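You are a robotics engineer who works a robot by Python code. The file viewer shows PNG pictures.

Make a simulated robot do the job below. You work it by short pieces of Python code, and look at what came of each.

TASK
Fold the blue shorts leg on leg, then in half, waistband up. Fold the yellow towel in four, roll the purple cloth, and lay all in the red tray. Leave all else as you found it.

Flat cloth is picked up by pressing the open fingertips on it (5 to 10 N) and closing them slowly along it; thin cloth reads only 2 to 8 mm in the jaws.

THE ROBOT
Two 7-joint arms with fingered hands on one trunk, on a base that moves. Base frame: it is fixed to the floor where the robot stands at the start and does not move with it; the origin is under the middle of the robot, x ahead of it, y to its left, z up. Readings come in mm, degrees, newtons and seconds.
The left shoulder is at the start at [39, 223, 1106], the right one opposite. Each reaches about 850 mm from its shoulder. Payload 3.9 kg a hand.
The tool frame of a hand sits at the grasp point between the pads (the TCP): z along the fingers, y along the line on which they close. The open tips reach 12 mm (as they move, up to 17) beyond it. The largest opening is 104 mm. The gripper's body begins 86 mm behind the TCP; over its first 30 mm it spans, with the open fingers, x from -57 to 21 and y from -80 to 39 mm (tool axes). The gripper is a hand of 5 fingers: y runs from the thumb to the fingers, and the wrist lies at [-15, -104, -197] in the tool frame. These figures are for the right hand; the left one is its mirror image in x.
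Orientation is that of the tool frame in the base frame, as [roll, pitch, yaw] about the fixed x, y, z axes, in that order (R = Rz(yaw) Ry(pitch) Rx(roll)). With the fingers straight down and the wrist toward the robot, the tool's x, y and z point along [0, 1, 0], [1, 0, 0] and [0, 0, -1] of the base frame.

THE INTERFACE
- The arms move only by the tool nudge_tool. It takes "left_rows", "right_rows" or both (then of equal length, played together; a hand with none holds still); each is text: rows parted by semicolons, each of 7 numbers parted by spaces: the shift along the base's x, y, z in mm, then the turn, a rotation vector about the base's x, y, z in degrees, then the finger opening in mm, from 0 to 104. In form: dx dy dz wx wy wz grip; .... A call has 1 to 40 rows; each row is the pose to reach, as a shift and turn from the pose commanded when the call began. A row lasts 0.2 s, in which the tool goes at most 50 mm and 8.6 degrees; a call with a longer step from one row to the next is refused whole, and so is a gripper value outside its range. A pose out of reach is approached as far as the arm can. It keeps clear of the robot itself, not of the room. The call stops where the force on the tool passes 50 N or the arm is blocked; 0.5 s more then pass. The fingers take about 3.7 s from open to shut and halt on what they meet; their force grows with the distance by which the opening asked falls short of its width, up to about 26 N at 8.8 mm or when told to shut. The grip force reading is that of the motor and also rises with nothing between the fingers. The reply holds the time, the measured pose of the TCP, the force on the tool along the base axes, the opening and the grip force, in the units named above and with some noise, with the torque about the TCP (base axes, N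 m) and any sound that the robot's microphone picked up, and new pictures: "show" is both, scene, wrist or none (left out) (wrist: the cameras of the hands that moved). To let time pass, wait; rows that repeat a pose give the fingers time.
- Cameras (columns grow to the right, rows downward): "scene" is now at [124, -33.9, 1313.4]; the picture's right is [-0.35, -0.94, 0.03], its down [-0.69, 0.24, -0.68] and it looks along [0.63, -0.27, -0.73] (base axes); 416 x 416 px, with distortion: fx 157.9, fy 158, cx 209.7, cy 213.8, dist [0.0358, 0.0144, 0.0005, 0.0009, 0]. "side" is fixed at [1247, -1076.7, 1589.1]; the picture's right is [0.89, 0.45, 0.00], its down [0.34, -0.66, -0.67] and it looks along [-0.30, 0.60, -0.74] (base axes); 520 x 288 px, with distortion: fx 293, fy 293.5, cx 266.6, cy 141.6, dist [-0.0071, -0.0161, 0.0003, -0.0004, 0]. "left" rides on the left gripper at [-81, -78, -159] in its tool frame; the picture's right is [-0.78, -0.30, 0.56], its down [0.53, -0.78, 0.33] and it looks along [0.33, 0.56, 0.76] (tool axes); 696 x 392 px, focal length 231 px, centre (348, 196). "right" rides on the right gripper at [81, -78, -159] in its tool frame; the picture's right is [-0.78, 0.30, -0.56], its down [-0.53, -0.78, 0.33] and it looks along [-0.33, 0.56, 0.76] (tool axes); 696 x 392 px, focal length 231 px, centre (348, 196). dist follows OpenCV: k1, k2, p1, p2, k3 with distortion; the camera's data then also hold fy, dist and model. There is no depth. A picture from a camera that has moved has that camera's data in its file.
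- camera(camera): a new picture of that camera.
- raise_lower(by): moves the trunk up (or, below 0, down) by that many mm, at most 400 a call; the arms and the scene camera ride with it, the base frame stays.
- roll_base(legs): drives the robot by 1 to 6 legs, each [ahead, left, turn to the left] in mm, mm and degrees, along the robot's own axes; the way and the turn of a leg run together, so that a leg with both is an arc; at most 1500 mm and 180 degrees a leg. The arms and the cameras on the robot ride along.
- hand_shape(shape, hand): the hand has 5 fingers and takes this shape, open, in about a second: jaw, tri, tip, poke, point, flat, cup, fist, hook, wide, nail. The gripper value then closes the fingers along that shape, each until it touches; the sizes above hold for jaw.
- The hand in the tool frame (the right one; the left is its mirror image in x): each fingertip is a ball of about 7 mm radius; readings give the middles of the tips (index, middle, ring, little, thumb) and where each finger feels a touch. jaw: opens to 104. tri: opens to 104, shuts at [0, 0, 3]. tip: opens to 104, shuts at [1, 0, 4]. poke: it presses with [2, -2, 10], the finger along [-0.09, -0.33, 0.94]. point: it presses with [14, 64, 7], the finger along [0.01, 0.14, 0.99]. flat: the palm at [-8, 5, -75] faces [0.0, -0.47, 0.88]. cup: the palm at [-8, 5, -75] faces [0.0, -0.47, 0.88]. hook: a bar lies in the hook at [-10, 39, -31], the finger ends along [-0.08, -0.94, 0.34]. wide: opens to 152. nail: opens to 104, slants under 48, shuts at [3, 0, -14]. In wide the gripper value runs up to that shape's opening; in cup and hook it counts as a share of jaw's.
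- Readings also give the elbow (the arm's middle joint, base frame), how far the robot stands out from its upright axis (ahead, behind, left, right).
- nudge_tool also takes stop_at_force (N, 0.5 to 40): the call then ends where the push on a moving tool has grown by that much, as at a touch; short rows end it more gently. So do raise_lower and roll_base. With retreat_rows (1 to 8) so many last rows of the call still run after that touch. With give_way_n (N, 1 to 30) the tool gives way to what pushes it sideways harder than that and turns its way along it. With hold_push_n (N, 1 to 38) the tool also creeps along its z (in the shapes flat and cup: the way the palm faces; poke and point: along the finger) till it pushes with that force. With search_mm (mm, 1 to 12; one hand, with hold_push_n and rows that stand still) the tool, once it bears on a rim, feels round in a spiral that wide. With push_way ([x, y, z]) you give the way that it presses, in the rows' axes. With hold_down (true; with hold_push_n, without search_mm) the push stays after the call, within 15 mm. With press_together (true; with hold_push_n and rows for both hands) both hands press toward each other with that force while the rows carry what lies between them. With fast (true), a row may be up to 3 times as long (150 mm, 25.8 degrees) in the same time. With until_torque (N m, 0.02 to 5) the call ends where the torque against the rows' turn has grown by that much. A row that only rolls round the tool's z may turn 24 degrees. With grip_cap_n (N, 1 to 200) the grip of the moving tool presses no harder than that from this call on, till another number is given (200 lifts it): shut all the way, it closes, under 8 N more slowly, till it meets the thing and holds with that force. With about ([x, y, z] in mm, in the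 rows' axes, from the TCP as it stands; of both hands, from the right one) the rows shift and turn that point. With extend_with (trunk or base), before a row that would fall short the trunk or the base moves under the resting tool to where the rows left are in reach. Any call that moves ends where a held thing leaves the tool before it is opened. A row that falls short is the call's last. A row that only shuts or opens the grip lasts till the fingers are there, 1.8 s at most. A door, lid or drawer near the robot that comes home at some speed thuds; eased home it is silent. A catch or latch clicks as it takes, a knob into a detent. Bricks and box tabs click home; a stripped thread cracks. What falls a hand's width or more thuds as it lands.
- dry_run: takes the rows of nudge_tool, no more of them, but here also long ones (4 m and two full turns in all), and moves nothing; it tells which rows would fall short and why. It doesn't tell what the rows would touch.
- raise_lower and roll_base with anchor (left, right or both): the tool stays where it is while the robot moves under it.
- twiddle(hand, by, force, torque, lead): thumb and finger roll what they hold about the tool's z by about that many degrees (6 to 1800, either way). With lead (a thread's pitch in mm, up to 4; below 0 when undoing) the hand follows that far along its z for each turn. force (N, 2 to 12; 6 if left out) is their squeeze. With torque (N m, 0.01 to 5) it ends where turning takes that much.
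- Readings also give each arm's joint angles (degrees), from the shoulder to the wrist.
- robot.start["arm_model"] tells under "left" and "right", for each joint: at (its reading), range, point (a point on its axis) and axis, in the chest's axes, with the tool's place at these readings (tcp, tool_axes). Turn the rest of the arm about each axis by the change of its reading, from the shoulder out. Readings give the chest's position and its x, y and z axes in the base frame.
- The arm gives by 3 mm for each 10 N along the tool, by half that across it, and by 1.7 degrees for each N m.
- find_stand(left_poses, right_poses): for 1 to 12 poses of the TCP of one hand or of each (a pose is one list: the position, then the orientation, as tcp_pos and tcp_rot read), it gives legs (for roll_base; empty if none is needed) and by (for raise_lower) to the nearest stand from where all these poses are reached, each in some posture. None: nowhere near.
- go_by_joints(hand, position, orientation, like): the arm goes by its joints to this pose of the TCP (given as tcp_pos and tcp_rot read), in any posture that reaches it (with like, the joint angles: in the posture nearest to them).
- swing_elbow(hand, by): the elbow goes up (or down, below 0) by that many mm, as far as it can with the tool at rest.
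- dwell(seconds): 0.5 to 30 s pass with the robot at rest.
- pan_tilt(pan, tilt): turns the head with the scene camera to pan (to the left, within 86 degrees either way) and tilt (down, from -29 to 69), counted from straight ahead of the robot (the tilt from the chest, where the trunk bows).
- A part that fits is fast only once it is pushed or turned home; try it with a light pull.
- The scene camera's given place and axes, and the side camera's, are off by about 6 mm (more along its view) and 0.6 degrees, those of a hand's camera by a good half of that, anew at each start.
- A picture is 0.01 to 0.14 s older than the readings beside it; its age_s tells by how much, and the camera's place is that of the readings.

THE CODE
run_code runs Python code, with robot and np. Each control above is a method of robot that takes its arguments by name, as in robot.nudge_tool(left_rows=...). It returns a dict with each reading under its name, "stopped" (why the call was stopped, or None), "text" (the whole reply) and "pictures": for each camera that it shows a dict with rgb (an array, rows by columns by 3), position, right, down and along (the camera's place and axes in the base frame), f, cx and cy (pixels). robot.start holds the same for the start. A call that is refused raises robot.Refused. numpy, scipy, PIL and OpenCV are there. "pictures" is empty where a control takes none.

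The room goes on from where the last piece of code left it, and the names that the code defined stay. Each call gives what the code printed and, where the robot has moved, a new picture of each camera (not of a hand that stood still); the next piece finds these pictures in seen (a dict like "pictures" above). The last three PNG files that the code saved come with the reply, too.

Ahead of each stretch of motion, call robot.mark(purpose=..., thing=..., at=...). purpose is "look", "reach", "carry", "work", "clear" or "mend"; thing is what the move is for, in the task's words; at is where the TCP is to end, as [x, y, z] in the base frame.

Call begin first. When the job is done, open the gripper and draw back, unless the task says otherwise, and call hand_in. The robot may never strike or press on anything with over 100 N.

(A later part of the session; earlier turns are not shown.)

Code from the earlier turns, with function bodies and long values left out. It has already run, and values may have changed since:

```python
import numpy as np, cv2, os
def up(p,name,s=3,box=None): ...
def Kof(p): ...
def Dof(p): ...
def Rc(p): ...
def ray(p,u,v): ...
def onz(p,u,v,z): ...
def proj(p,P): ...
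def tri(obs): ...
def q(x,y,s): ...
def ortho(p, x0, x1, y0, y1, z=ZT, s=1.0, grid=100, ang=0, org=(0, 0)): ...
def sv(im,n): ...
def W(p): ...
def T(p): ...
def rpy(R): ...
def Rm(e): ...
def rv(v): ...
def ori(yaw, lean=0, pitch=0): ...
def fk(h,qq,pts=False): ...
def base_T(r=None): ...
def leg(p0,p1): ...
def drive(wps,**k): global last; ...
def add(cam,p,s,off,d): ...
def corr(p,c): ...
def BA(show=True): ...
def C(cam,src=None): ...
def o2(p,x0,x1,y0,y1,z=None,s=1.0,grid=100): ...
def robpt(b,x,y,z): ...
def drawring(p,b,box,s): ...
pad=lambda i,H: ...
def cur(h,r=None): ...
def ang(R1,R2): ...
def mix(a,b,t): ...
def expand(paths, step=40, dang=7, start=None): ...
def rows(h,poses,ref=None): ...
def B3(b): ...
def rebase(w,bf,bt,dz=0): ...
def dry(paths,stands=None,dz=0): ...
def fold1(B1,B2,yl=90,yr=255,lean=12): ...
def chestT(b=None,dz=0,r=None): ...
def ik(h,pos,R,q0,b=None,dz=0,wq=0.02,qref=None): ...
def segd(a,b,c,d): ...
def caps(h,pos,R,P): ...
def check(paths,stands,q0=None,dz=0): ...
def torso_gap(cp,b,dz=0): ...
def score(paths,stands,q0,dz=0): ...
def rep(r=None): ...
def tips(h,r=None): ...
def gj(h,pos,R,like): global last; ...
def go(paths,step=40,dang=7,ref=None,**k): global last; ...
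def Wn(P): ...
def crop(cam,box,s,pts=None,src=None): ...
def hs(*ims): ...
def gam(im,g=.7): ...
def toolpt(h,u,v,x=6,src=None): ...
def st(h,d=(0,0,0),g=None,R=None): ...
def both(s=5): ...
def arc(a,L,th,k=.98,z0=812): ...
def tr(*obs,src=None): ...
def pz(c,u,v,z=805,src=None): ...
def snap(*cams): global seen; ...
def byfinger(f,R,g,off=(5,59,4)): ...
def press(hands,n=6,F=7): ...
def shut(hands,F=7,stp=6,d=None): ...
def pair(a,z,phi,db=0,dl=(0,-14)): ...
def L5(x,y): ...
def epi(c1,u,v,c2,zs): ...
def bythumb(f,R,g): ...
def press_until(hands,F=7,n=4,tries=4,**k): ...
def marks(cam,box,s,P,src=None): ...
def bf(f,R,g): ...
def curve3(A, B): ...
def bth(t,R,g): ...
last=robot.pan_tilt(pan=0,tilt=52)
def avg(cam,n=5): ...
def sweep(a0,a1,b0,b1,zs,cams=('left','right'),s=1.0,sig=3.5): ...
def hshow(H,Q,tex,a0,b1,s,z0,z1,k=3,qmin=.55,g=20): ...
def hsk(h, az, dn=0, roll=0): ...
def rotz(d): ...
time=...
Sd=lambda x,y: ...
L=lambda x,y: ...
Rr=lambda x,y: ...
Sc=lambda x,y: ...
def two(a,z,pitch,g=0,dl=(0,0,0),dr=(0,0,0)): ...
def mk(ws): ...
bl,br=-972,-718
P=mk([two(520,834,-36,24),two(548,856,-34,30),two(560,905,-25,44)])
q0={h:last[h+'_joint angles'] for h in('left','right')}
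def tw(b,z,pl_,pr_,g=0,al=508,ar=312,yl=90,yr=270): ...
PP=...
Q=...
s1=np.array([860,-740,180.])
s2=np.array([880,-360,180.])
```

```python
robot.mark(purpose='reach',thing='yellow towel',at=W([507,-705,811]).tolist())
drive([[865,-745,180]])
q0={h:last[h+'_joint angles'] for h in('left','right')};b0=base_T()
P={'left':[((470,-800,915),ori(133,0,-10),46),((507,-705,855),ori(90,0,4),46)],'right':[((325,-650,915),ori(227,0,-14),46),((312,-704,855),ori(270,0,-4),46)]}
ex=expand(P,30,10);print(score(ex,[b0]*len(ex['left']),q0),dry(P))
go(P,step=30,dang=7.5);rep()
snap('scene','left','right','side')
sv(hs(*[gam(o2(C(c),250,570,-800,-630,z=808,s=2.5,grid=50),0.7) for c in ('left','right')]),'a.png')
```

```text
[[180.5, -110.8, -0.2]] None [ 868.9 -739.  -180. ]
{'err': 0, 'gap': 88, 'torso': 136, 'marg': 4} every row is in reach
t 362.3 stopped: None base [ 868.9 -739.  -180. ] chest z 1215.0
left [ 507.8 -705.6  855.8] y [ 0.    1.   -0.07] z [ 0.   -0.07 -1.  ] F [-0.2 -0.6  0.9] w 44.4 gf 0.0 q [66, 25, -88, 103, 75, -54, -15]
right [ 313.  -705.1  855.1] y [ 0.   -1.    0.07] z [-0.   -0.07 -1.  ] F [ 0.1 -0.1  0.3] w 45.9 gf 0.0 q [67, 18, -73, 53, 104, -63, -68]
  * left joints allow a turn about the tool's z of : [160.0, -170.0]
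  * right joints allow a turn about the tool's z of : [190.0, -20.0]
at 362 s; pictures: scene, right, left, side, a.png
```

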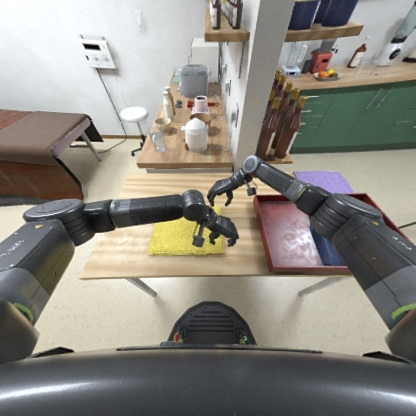

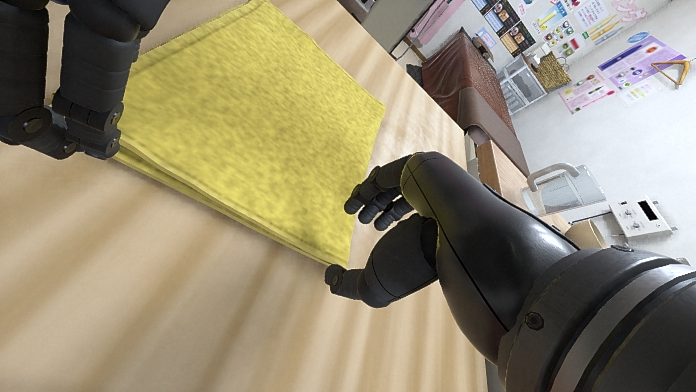

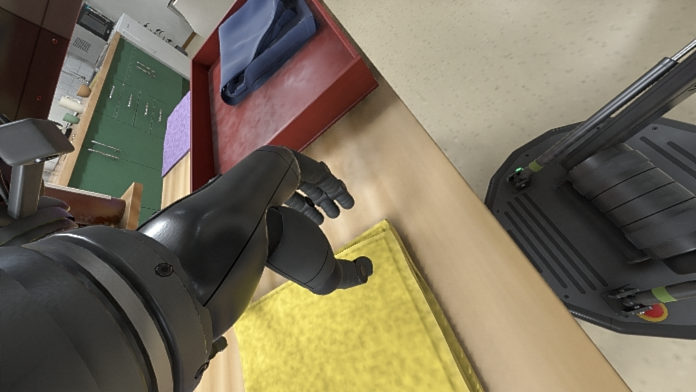

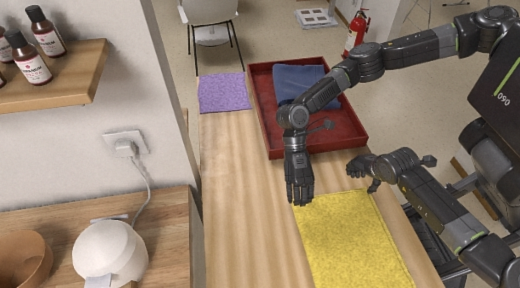

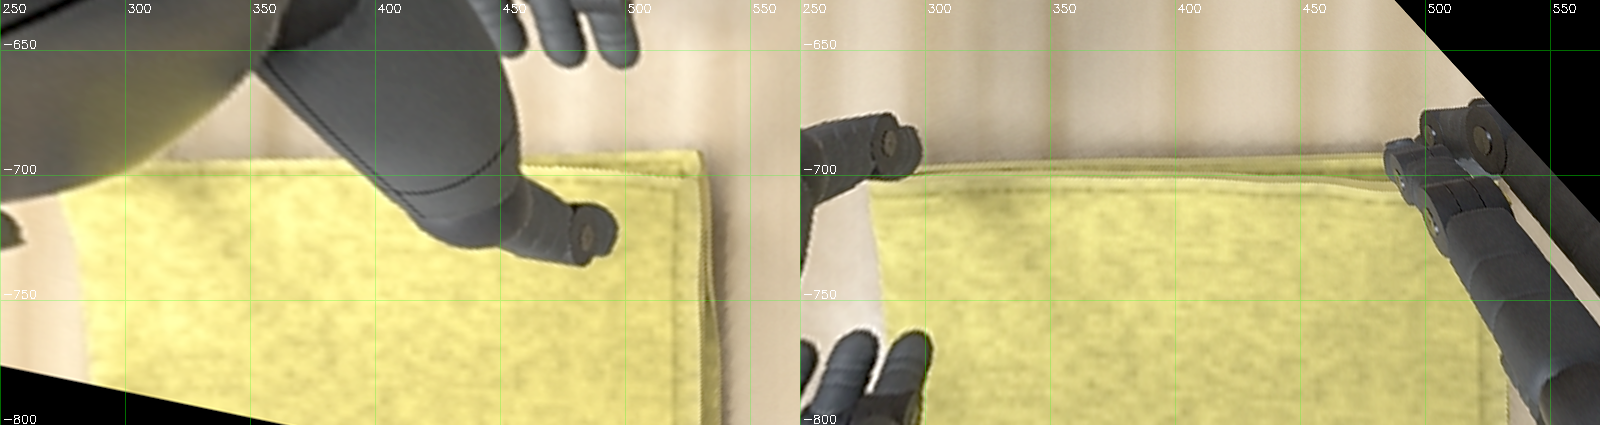

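```python
go({'left':[((507,-704,818),ori(90,0,4),46)],'right':[((313,-704,818),ori(270,0,-4),46)]},step=14)
ok=press_until(['left','right'],7)
if ok:
    shut(['left','right'],7,6,d={'left':(0,-23,0),'right':(0,-23,0)})
rep();print(tips('left').round(),tips('right').round())
snap('left','right','side')
sv(hs(gam(crop('left',(270,150,470,330),4),.6),gam(crop('right',(230,150,430,330),4),.6)),'a.png')
sv(hs(gam(crop('right',(0,0,260,200),3.5),.6),crop('side',(280,160,400,230),7)),'b.png')
```

```text
pressed [6.4, 6.1] [[507.0, -703.6, 814.1], [312.9, -704.1, 813.0]] [45.1, 45.9]
t 367.1 stopped: None base [ 868.9 -739.  -180. ] chest z 1215.1
left [ 507.1 -725.2  813.4] y [ 0.    1.   -0.06] z [ 0.   -0.06 -1.  ] F [0.8 1.  8.4] w 7.8 gf 26.1 q [62, 28, -90, 100, 74, -50, -21]
right [ 313.6 -727.7  814.2] y [-0.   -1.    0.07] z [ 0.   -0.07 -1.  ] F [2.2 2.  7.8] w 9.6 gf 26.0 q [64, 11, -72, 43, 103, -62, -74]
  * left_mean force : [-1.74, 1.36, 8.43]
  * left_touch : [[-5.9, 15.6, 13.1], None, None, None, None]
  * right_mean force : [0.3, 2.85, 7.73]
  * left joints allow a turn about the tool's z of : [160.0, -120.0]
  * right joints allow a turn about the tool's z of : [170.0, -10.0]
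[[ 510. -713.  808.]
 [ 495. -715.  810.]
 [ 480. -718.  812.]
 [ 464. -717.  825.]
 [ 507. -726.  815.]] [[ 319. -741.  811.]
 [ 303. -738.  812.]
 [ 287. -734.  814.]
 [ 270. -736.  827.]
 [ 315. -728.  816.]]
at 367 s; pictures: scene, right, left, side, a.png, b.png
```

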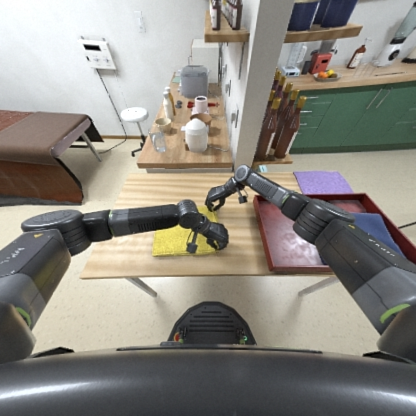

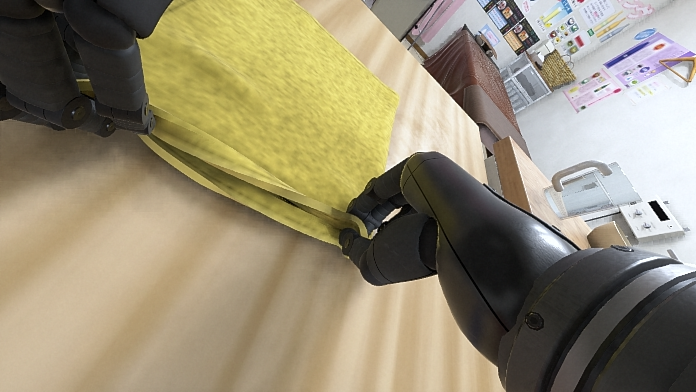

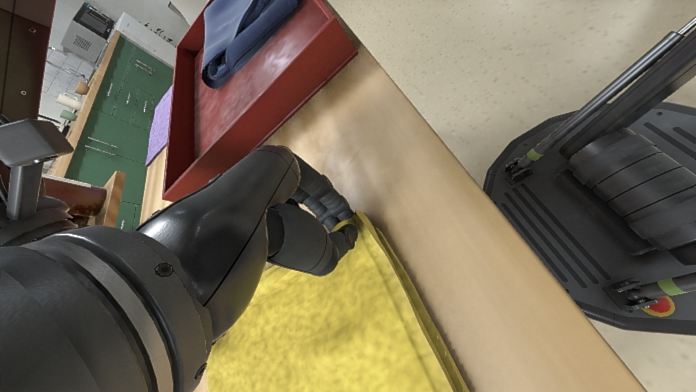

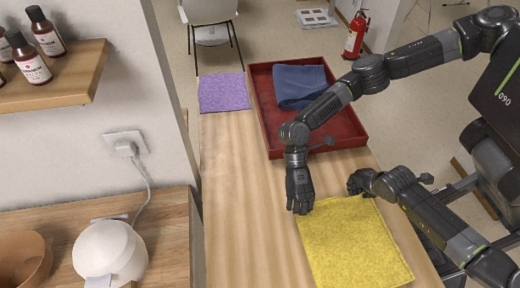

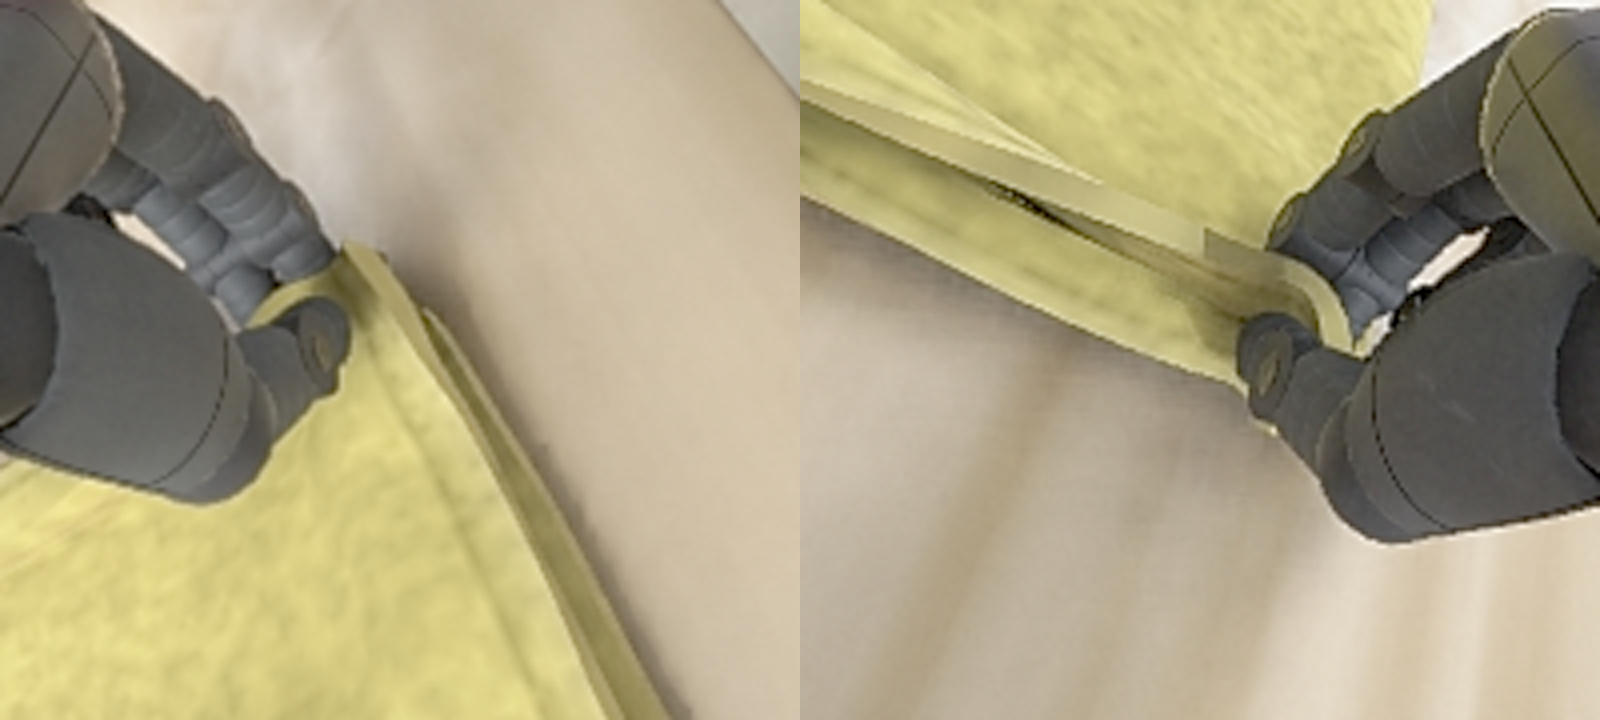

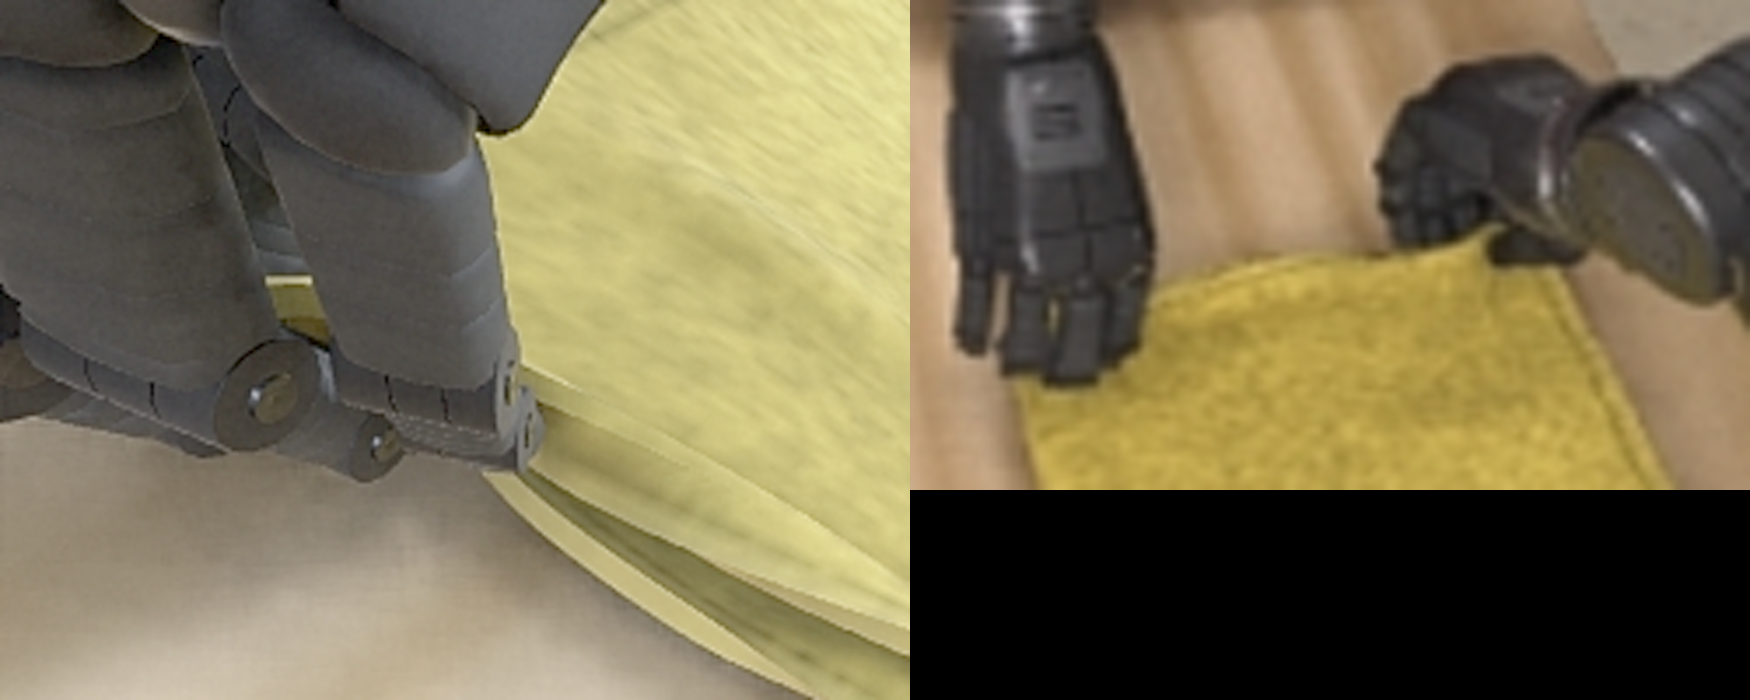

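```python
robot.mark(purpose='carry',thing='yellow towel',at=W([507,-760,1145]).tolist())
go({'left':[((507,-726,835),ori(90,0,3),0),((507,-732,870),ori(90,0,0),0)],'right':[((313,-728,835),ori(270,0,-4),0),((313,-733,870),ori(270,0,-4),0)]},step=9);rep()
snap('left','right','side','scene')
sv(hs(gam(crop('left',(270,150,470,330),4),.6),gam(crop('right',(230,150,430,330),4),.6)),'a.png')
sv(hs(gam(crop('right',(0,0,260,200),3.5),.6),crop('scene',(160,180,240,270),7)),'b.png')
```

```text
t 369.1 stopped: None base [ 868.9 -739.  -180. ] chest z 1215.0
left [ 506.  -735.2  866.6] y [ 0.    1.   -0.01] z [-0.   -0.01 -1.  ] F [-2.9 -0.4  0.2] w 0.7 gf 25.8 q [65, 32, -86, 106, 78, -52, -20]
right [ 313.  -732.2  865.6] y [-0.   -1.    0.07] z [-0.   -0.07 -1.  ] F [ 3.2 -0.1 -0.2] w 0.7 gf 26.2 q [67, 14, -72, 52, 101, -64, -65]
  * left joints allow a turn about the tool's z of : [170.0, -110.0]
  * right joints allow a turn about the tool's z of : [180.0, -20.0]
at 369 s; pictures: scene, right, left, side, a.png, b.png
```

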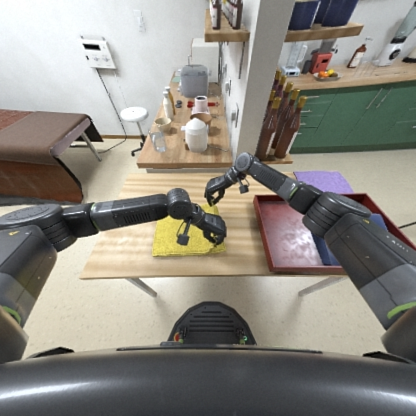

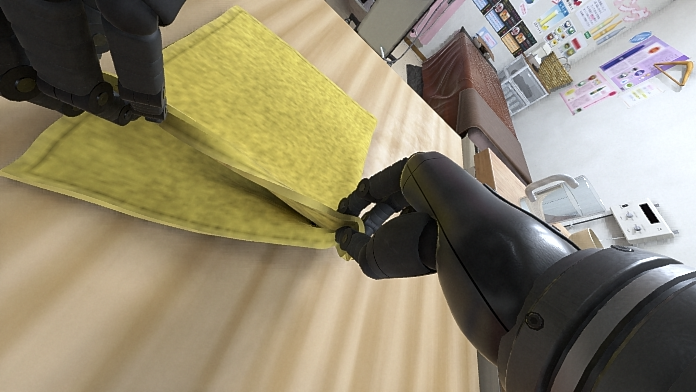

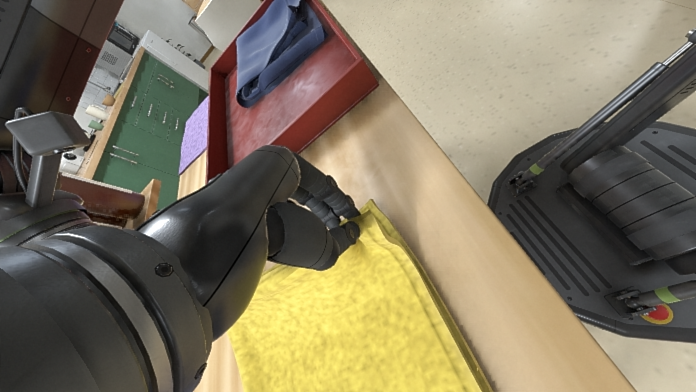

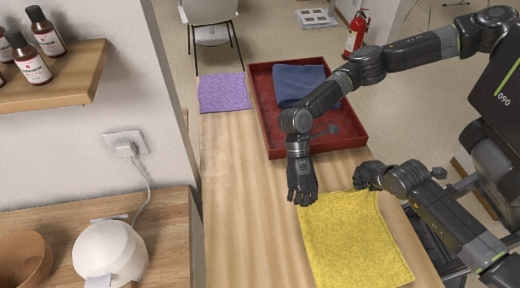

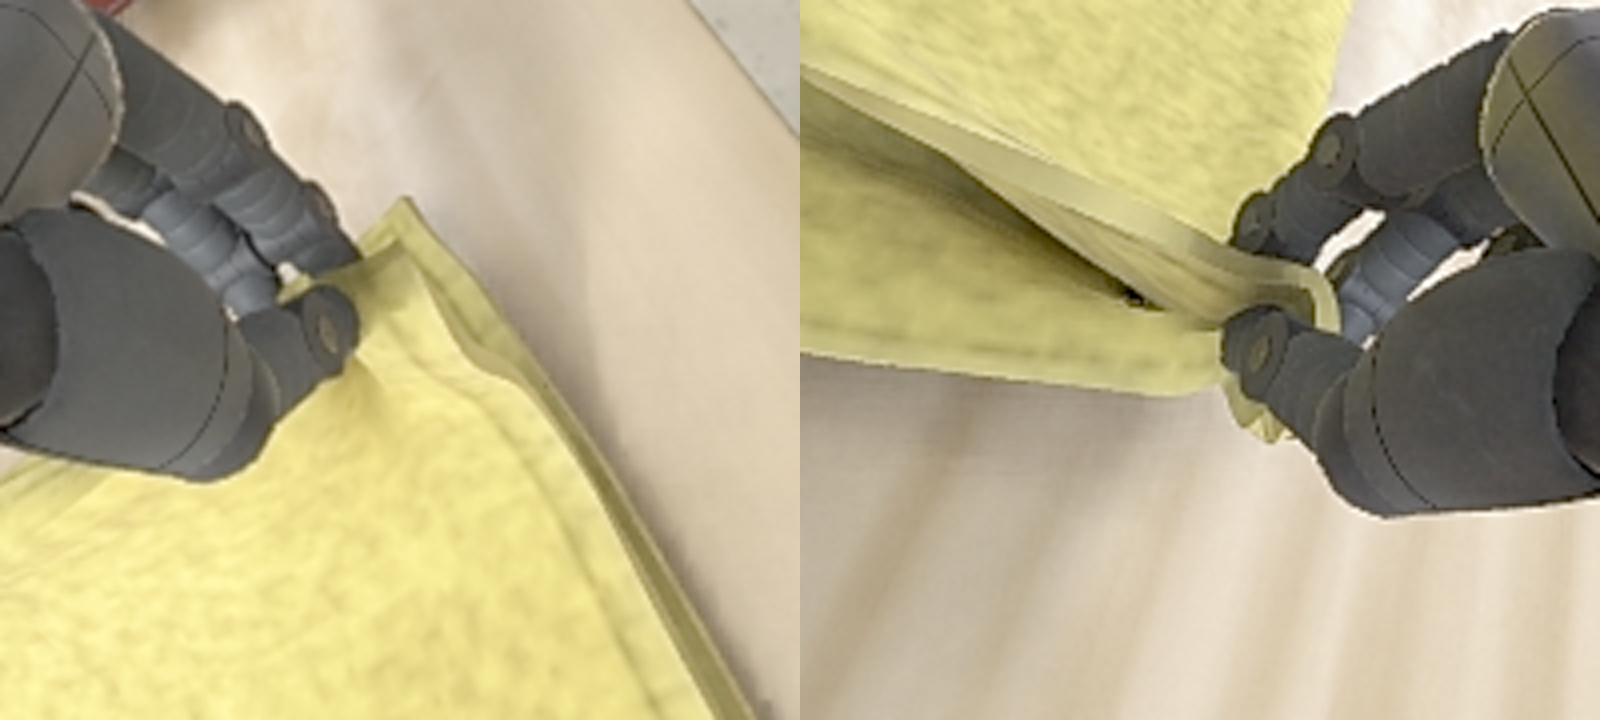

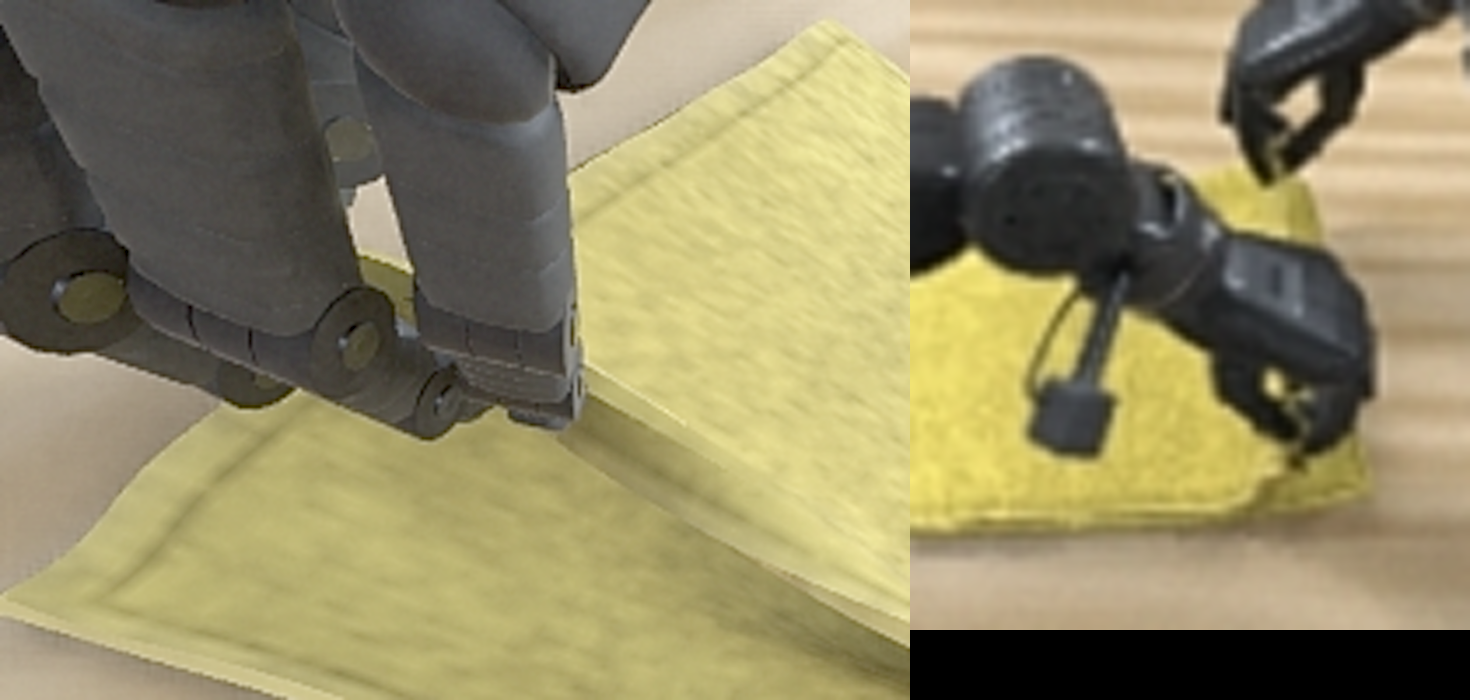

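```python
avg('right',3);avg('left',3);avg('scene',3)
sv(gam(crop('right',(0,80,380,290),4),.7),'a.png')
sv(hs(gam(crop('left',(330,180,500,392),4),.7),crop('scene',(190,200,240,265),12)),'b.png')
print('corner',tr(('left',371,199),('right',-3,173)))
print(pz('right',0,176,800),pz('right',100,207,800),pz('right',180,230,800),pz('right',250,242,800),pz('right',325,248,800))
print(T(C('right')['position']),T(C('left')['position']))
```

```text
corner (array([ 518. , -681.5,  806.7]), [1.2, 1.2])
[ 518.7 -682.6  800. ] [ 470.7 -690.1  800. ] [ 421.9 -699.1  800. ] [ 370.7 -715.5  800. ] [ 299.  -746.4  800. ]
[ 392.76077421 -643.2423119  1019.32733219] [ 588.67045044 -816.1711849  1028.592672  ]
at 369 s; pictures: a.png, b.png
```

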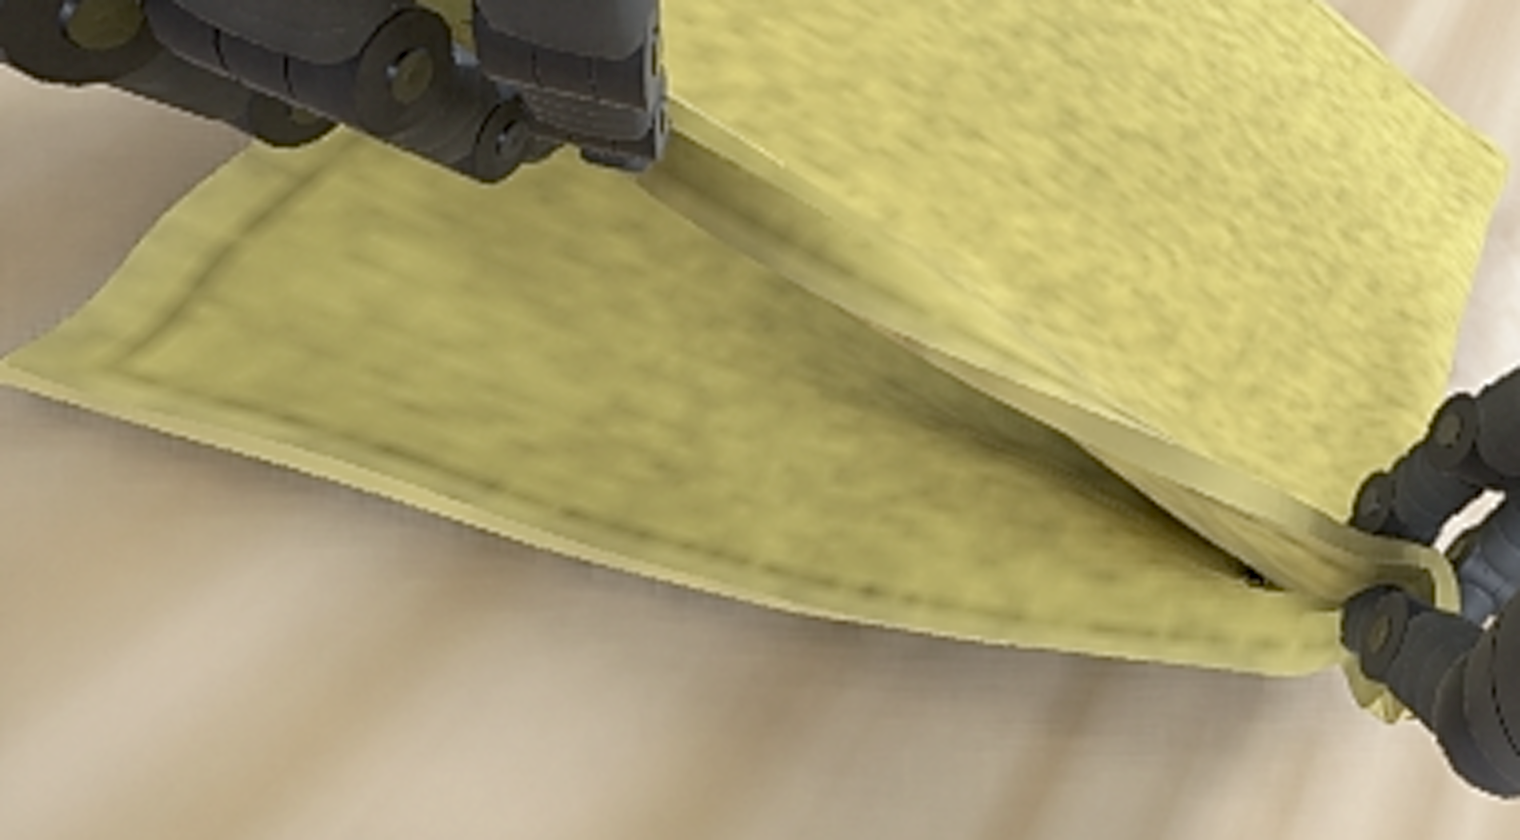

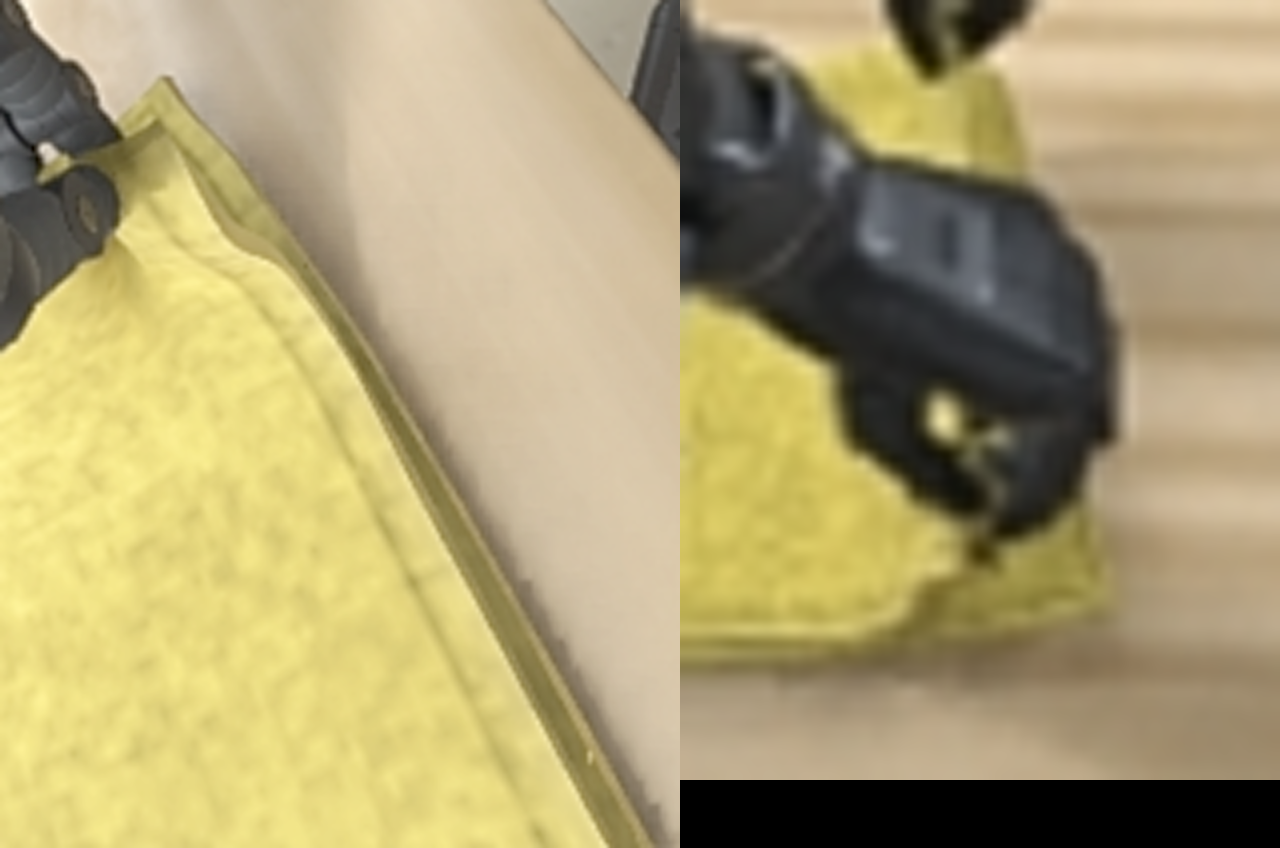

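```python
robot.mark(purpose='mend',thing='yellow towel',at=W([425,-690,830]).tolist())
P={'left':[((498,-718,835),ori(90,0,6),0),((497,-713,824),ori(90,0,10),0)],'right':[((315,-734,875),ori(270,0,-4),0),((316,-735,880),ori(270,0,-4),0)]}
print(dry(P));go(P,step=12)
go({'left':[((497,-708,826),ori(90,0,10),24)]})
P={'left':[((490,-690,838),ori(90,0,14),40),((455,-668,845),ori(90,0,22),46)]}
print(dry(P));go(P,step=12);rep()
avg('right',2);avg('left',2);snap('side','scene')
sv(gam(crop('right',(0,20,400,290),3.5),.7),'a.png')
sv(hs(gam(crop('left',(200,150,560,392),3),.7),crop('side',(280,150,430,288),5)),'b.png')
```

```text
every row is in reach
every row is in reach
t 373.4 stopped: None base [ 868.9 -739.  -180. ] chest z 1215.9
left [ 454.4 -667.8  845.3] y [ 0.    0.93 -0.37] z [-0.   -0.37 -0.93] F [ 0.3 -0.5  0.2] w 44.8 gf 0.1 q [72, 5, -92, 78, 77, -68, -17]
right [ 314.8 -734.7  880.1] y [-0.   -1.    0.07] z [-0.   -0.07 -1.  ] F [ 0.3 -0.3 -0.2] w 0.7 gf 26.5 q [68, 15, -72, 55, 101, -64, -63]
  * left joints allow a turn about the tool's z of : [40.0, -130.0]
at 373 s; pictures: scene, right, left, side, a.png, b.png
```

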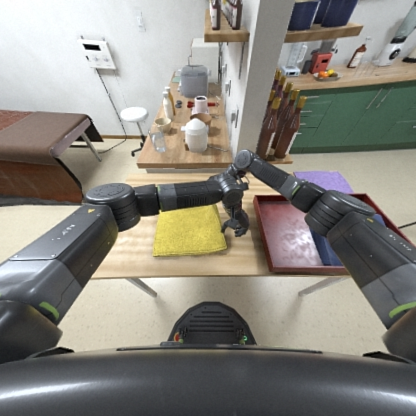

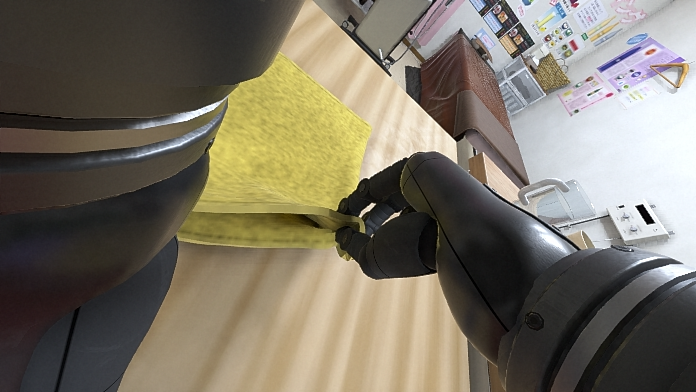

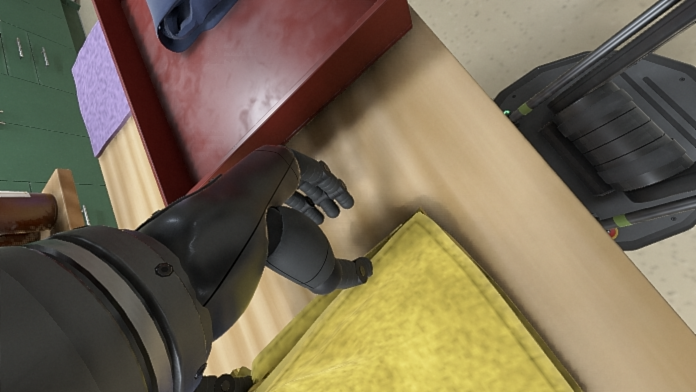

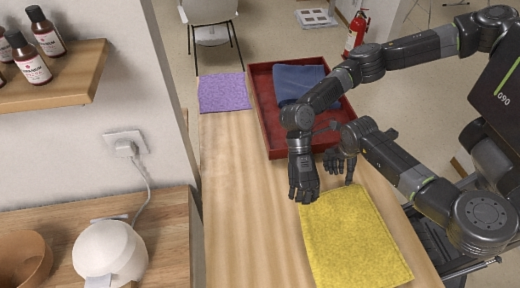

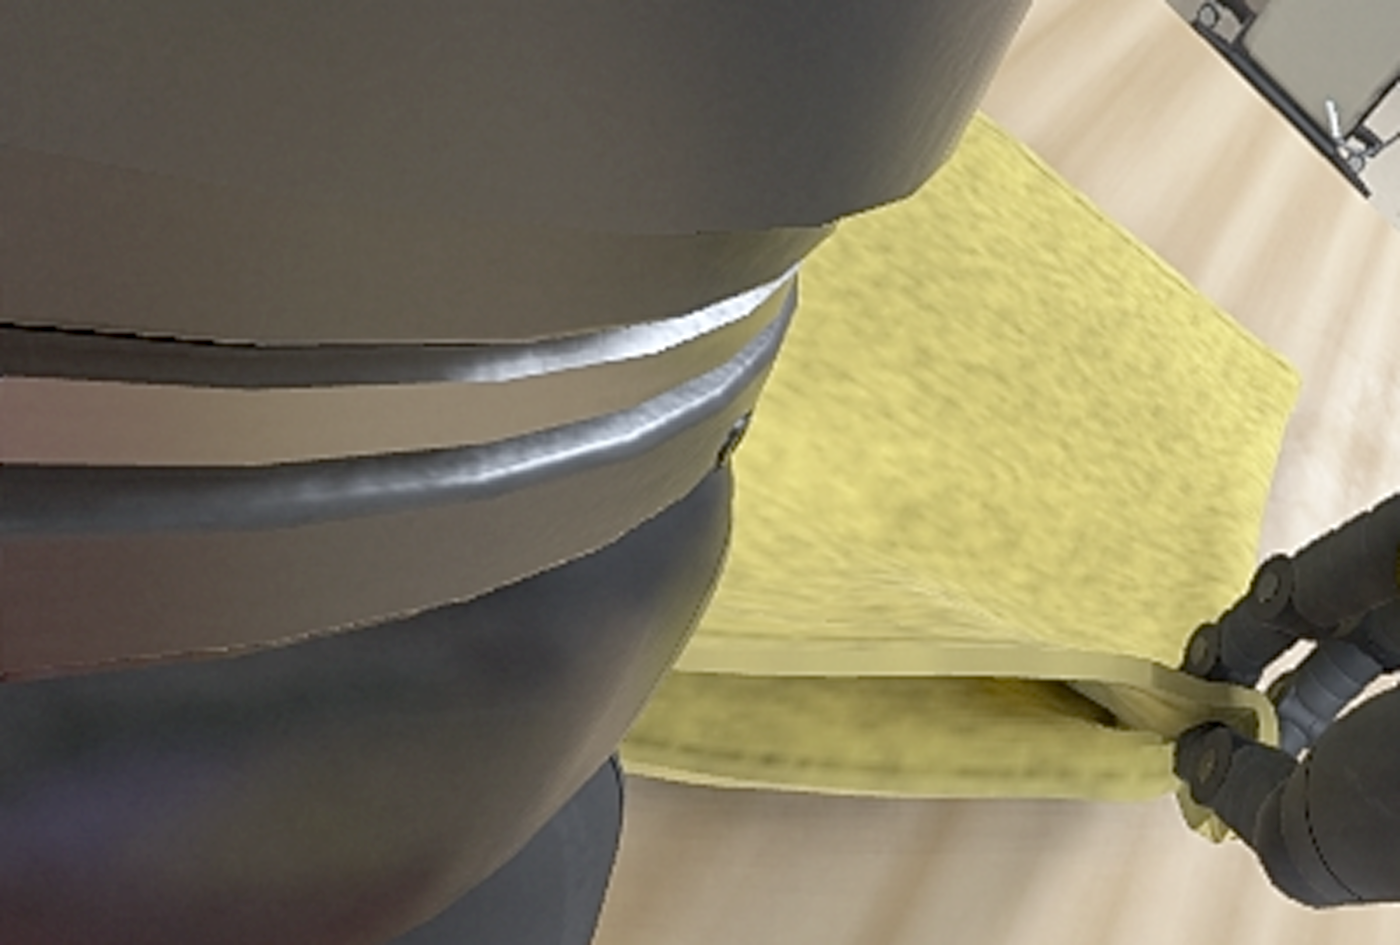

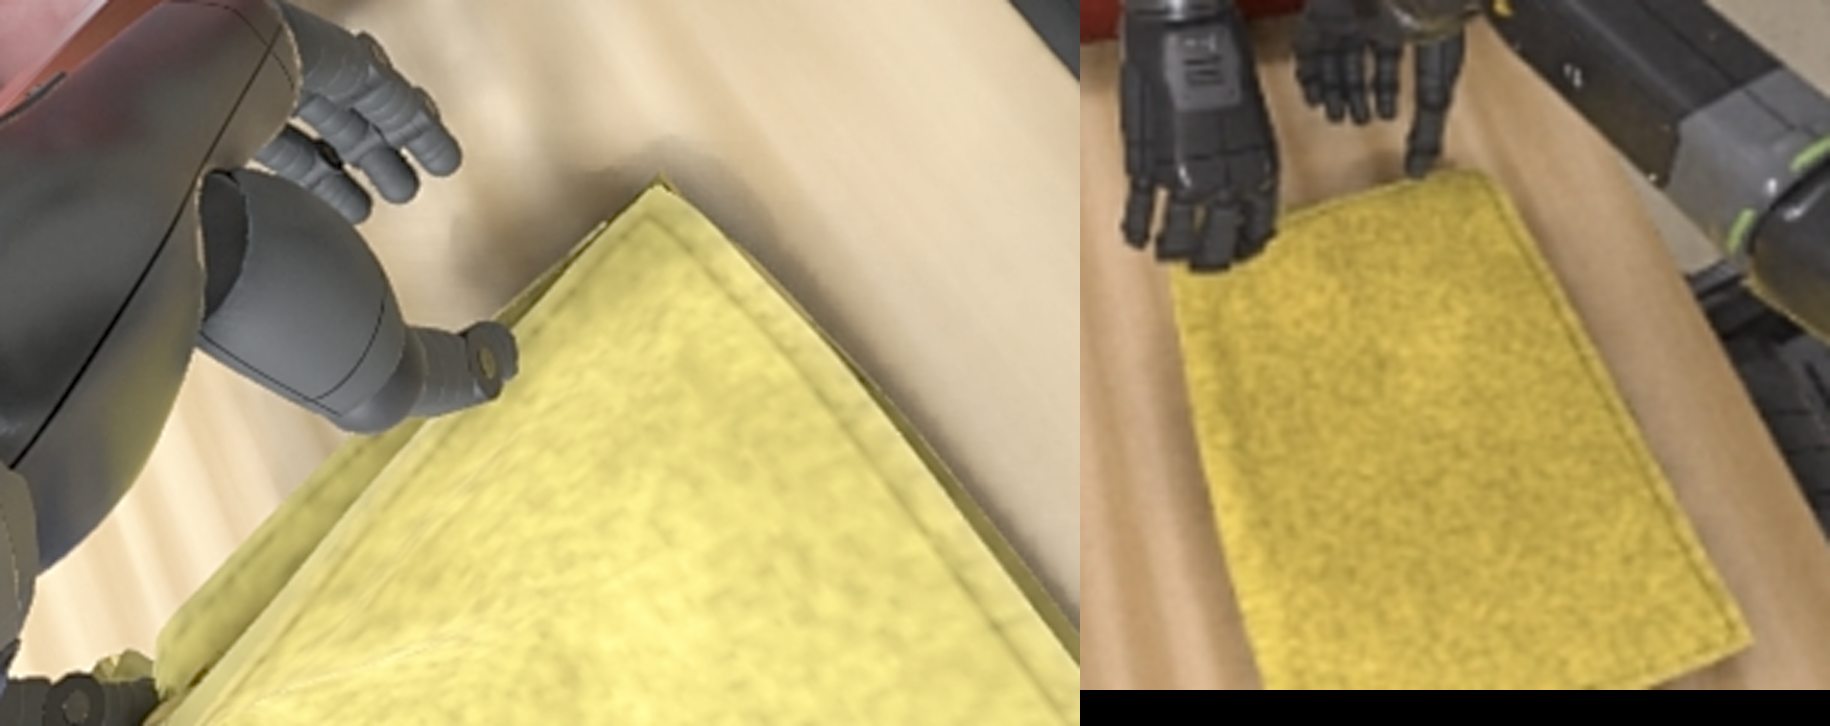

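```python
L=lambda x,y:('left',200+x/3-.5,150+y/3-.5);Rr=lambda x,y:('right',x/3.5-.5,20+y/3.5-.5);Sd=lambda x,y:('side',280+(x-1080)/5-.5,150+y/5-.5)
print('lower');curve3([Rr(*p) for p in [(630,770),(720,783),(820,791),(950,796),(1100,798)]],[L(*p) for p in [(160,638),(210,585),(280,515),(350,440),(500,308),(605,220)]])
print('upper');curve3([Rr(*p) for p in [(690,647),(820,643),(950,643),(1100,652)]],[L(*p) for p in [(150,720),(200,675),(270,600),(340,510),(420,425),(510,330),(590,250),(660,185)]])
print('corner',tr(L(663,183),Sd(1490,170)),pz(*L(663,175),805))
for p in [(500,308),(550,265),(605,220)]:print(pz(*L(*p),805),pz(*L(*p),815))
q0={h:last[h+'_joint angles'] for h in('left','right')};b0=base_T()
print(score({h:[st(h)] for h in q0},[b0],q0))
```

```text
lower
(array([ 419.3, -693.4,  820.6]), [0.5, 0.5])
(array([ 402.2, -696.6,  833.9]), [0.5, 0.5])
(array([ 384.6, -701.7,  841. ]), [0.0, 0.0])
(array([ 360.9, -709.6,  851.6]), [0.3, 0.3])
(array([ 334.3, -718.3,  870.9]), [0.1, 0.1])
upper
(array([ 418.9, -706.6,  868.5]), [0.2, 0.2])
(array([ 400.7, -713.8,  881.6]), [0.4, 0.4])
(array([ 381.6, -721.9,  890.6]), [0.2, 0.2])
(array([ 358. , -728.8,  903.8]), [0.9, 0.9])
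corner (array([ 513.1, -680.4,  812.5]), [1.5, 1.5]) [ 512.5 -676.9  805. ]
[ 444.  -687.3  805. ] [ 448.3 -687.2  815. ]
[ 466.8 -683.3  805. ] [ 470.  -683.4  815. ]
[ 490.  -679.8  805. ] [ 492.1 -680.   815. ]
{'err': 0, 'gap': -12, 'torso': 195, 'marg': 28}
at 373 s; pictures: none, as the robot has not moved
```

```python
p,R=cur('left');print((tips('left')-p)@R)
def bfi(f,R,g,tz=7): return (np.array(f,float)-R[:,1]*(g/2+7)-R[:,2]*tz,R,g)
Rs=ori(90,0,14)
P={'left':[((452,-680,880),ori(90,0,16),62),((438,-708,892),Rs,78),bfi((428,-664,850),Rs,78),bfi((425,-664,811),Rs,78)],
   'right':[((314,-736,890),ori(275,0,-4),0),((313,-738,902),ori(280,0,-4),0),((313,-738,902),ori(280,0,-4),0),((313,-738,902),ori(280,0,-4),0)]}
print([w[0].round() if hasattr(w[0],'round') else w[0] for w in P['left']]);check(P,[b0]*4,q0);print(dry(P))
```

```text
[[ -5.68729706  30.00157625   3.98975839]
 [ 10.71399929  30.32003725   3.86302736]
 [ 27.921923    31.07015644  -0.31006296]
 [ 42.23719474  31.22959502 -11.67437438]
 [ -0.4842027  -31.18169338   2.82987605]]
[(452, -680, 880), (438, -708, 892), array([ 428., -707.,  868.]), array([ 425., -707.,  829.])]
0  l e0 q[74, 11, -88, 85, 79, -67, -18] elb[541, -1010, 1119] r e0 q[69, 13, -71, 50, 103, -69, -69] elb[549, -466, 1104] gap 10
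1  l e0 q[74, 16, -86, 86, 82, -67, -22] elb[545, -1039, 1123] r e0 q[71, 10, -70, 45, 104, -74, -75] elb[543, -480, 1113] gap 36
2  l e0 q[72, 15, -87, 82, 82, -65, -25] elb[547, -1031, 1112] r e0 q[71, 10, -70, 45, 104, -74, -75] elb[543, -480, 1113] gap 29
3  l e0 q[69, 14, -88, 78, 80, -62, -28] elb[553, -1024, 1093] r e0 q[71, 10, -70, 45, 104, -74, -75] elb[543, -480, 1113] gap 26
every row is in reach
at 373 s; pictures: scene, side
```

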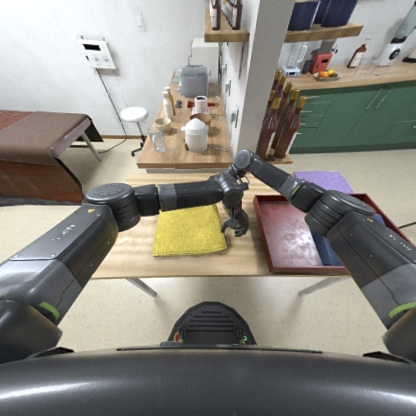

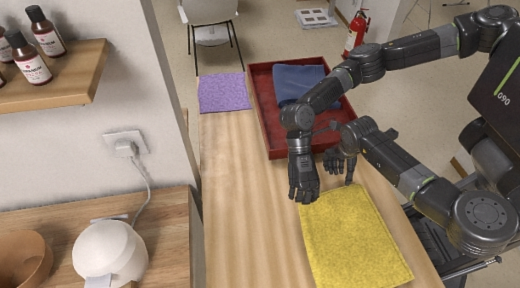

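```python
def bfi(f,R,g,tz=4): return (np.array(f,float)-R[:,1]*(g/2+7.5)-R[:,2]*tz,R,g)
P['left'][2]=bfi((428,-664,850),Rs,78);P['left'][3]=bfi((425,-664,811),Rs,78)
go(P,step=14,dang=4);rep();print(tips('left').round())
avg('right',2);avg('left',2);snap('side','scene')
sv(gam(crop('right',(0,20,400,320),3.5),.7),'a.png')
sv(hs(gam(crop('left',(200,130,560,392),3),.7),crop('side',(280,150,430,288),5)),'b.png')
```

```text
t 376.2 stopped: None base [ 868.9 -739.  -180. ] chest z 1215.0
left [ 424.8 -708.7  825.4] y [-0.    0.97 -0.25] z [ 0.   -0.25 -0.97] F [ 0.3 -0.5  0.3] w 79.5 gf 0.0 q [68, 14, -88, 78, 80, -62, -28]
right [ 313.3 -738.6  902.3] y [ 0.17 -0.98  0.07] z [ 0.01 -0.06 -1.  ] F [ 0.2 -0.2  0. ] w 0.4 gf 25.9 q [71, 10, -70, 46, 104, -74, -74]
  * left joints allow a turn about the tool's z of : [20.0, -160.0]
  * right joints allow a turn about the tool's z of : [80.0, -10.0]
[[ 431. -665.  811.]
 [ 414. -664.  811.]
 [ 396. -663.  814.]
 [ 382. -658.  827.]
 [ 425. -754.  834.]]
at 376 s; pictures: scene, right, left, side, a.png, b.png
```

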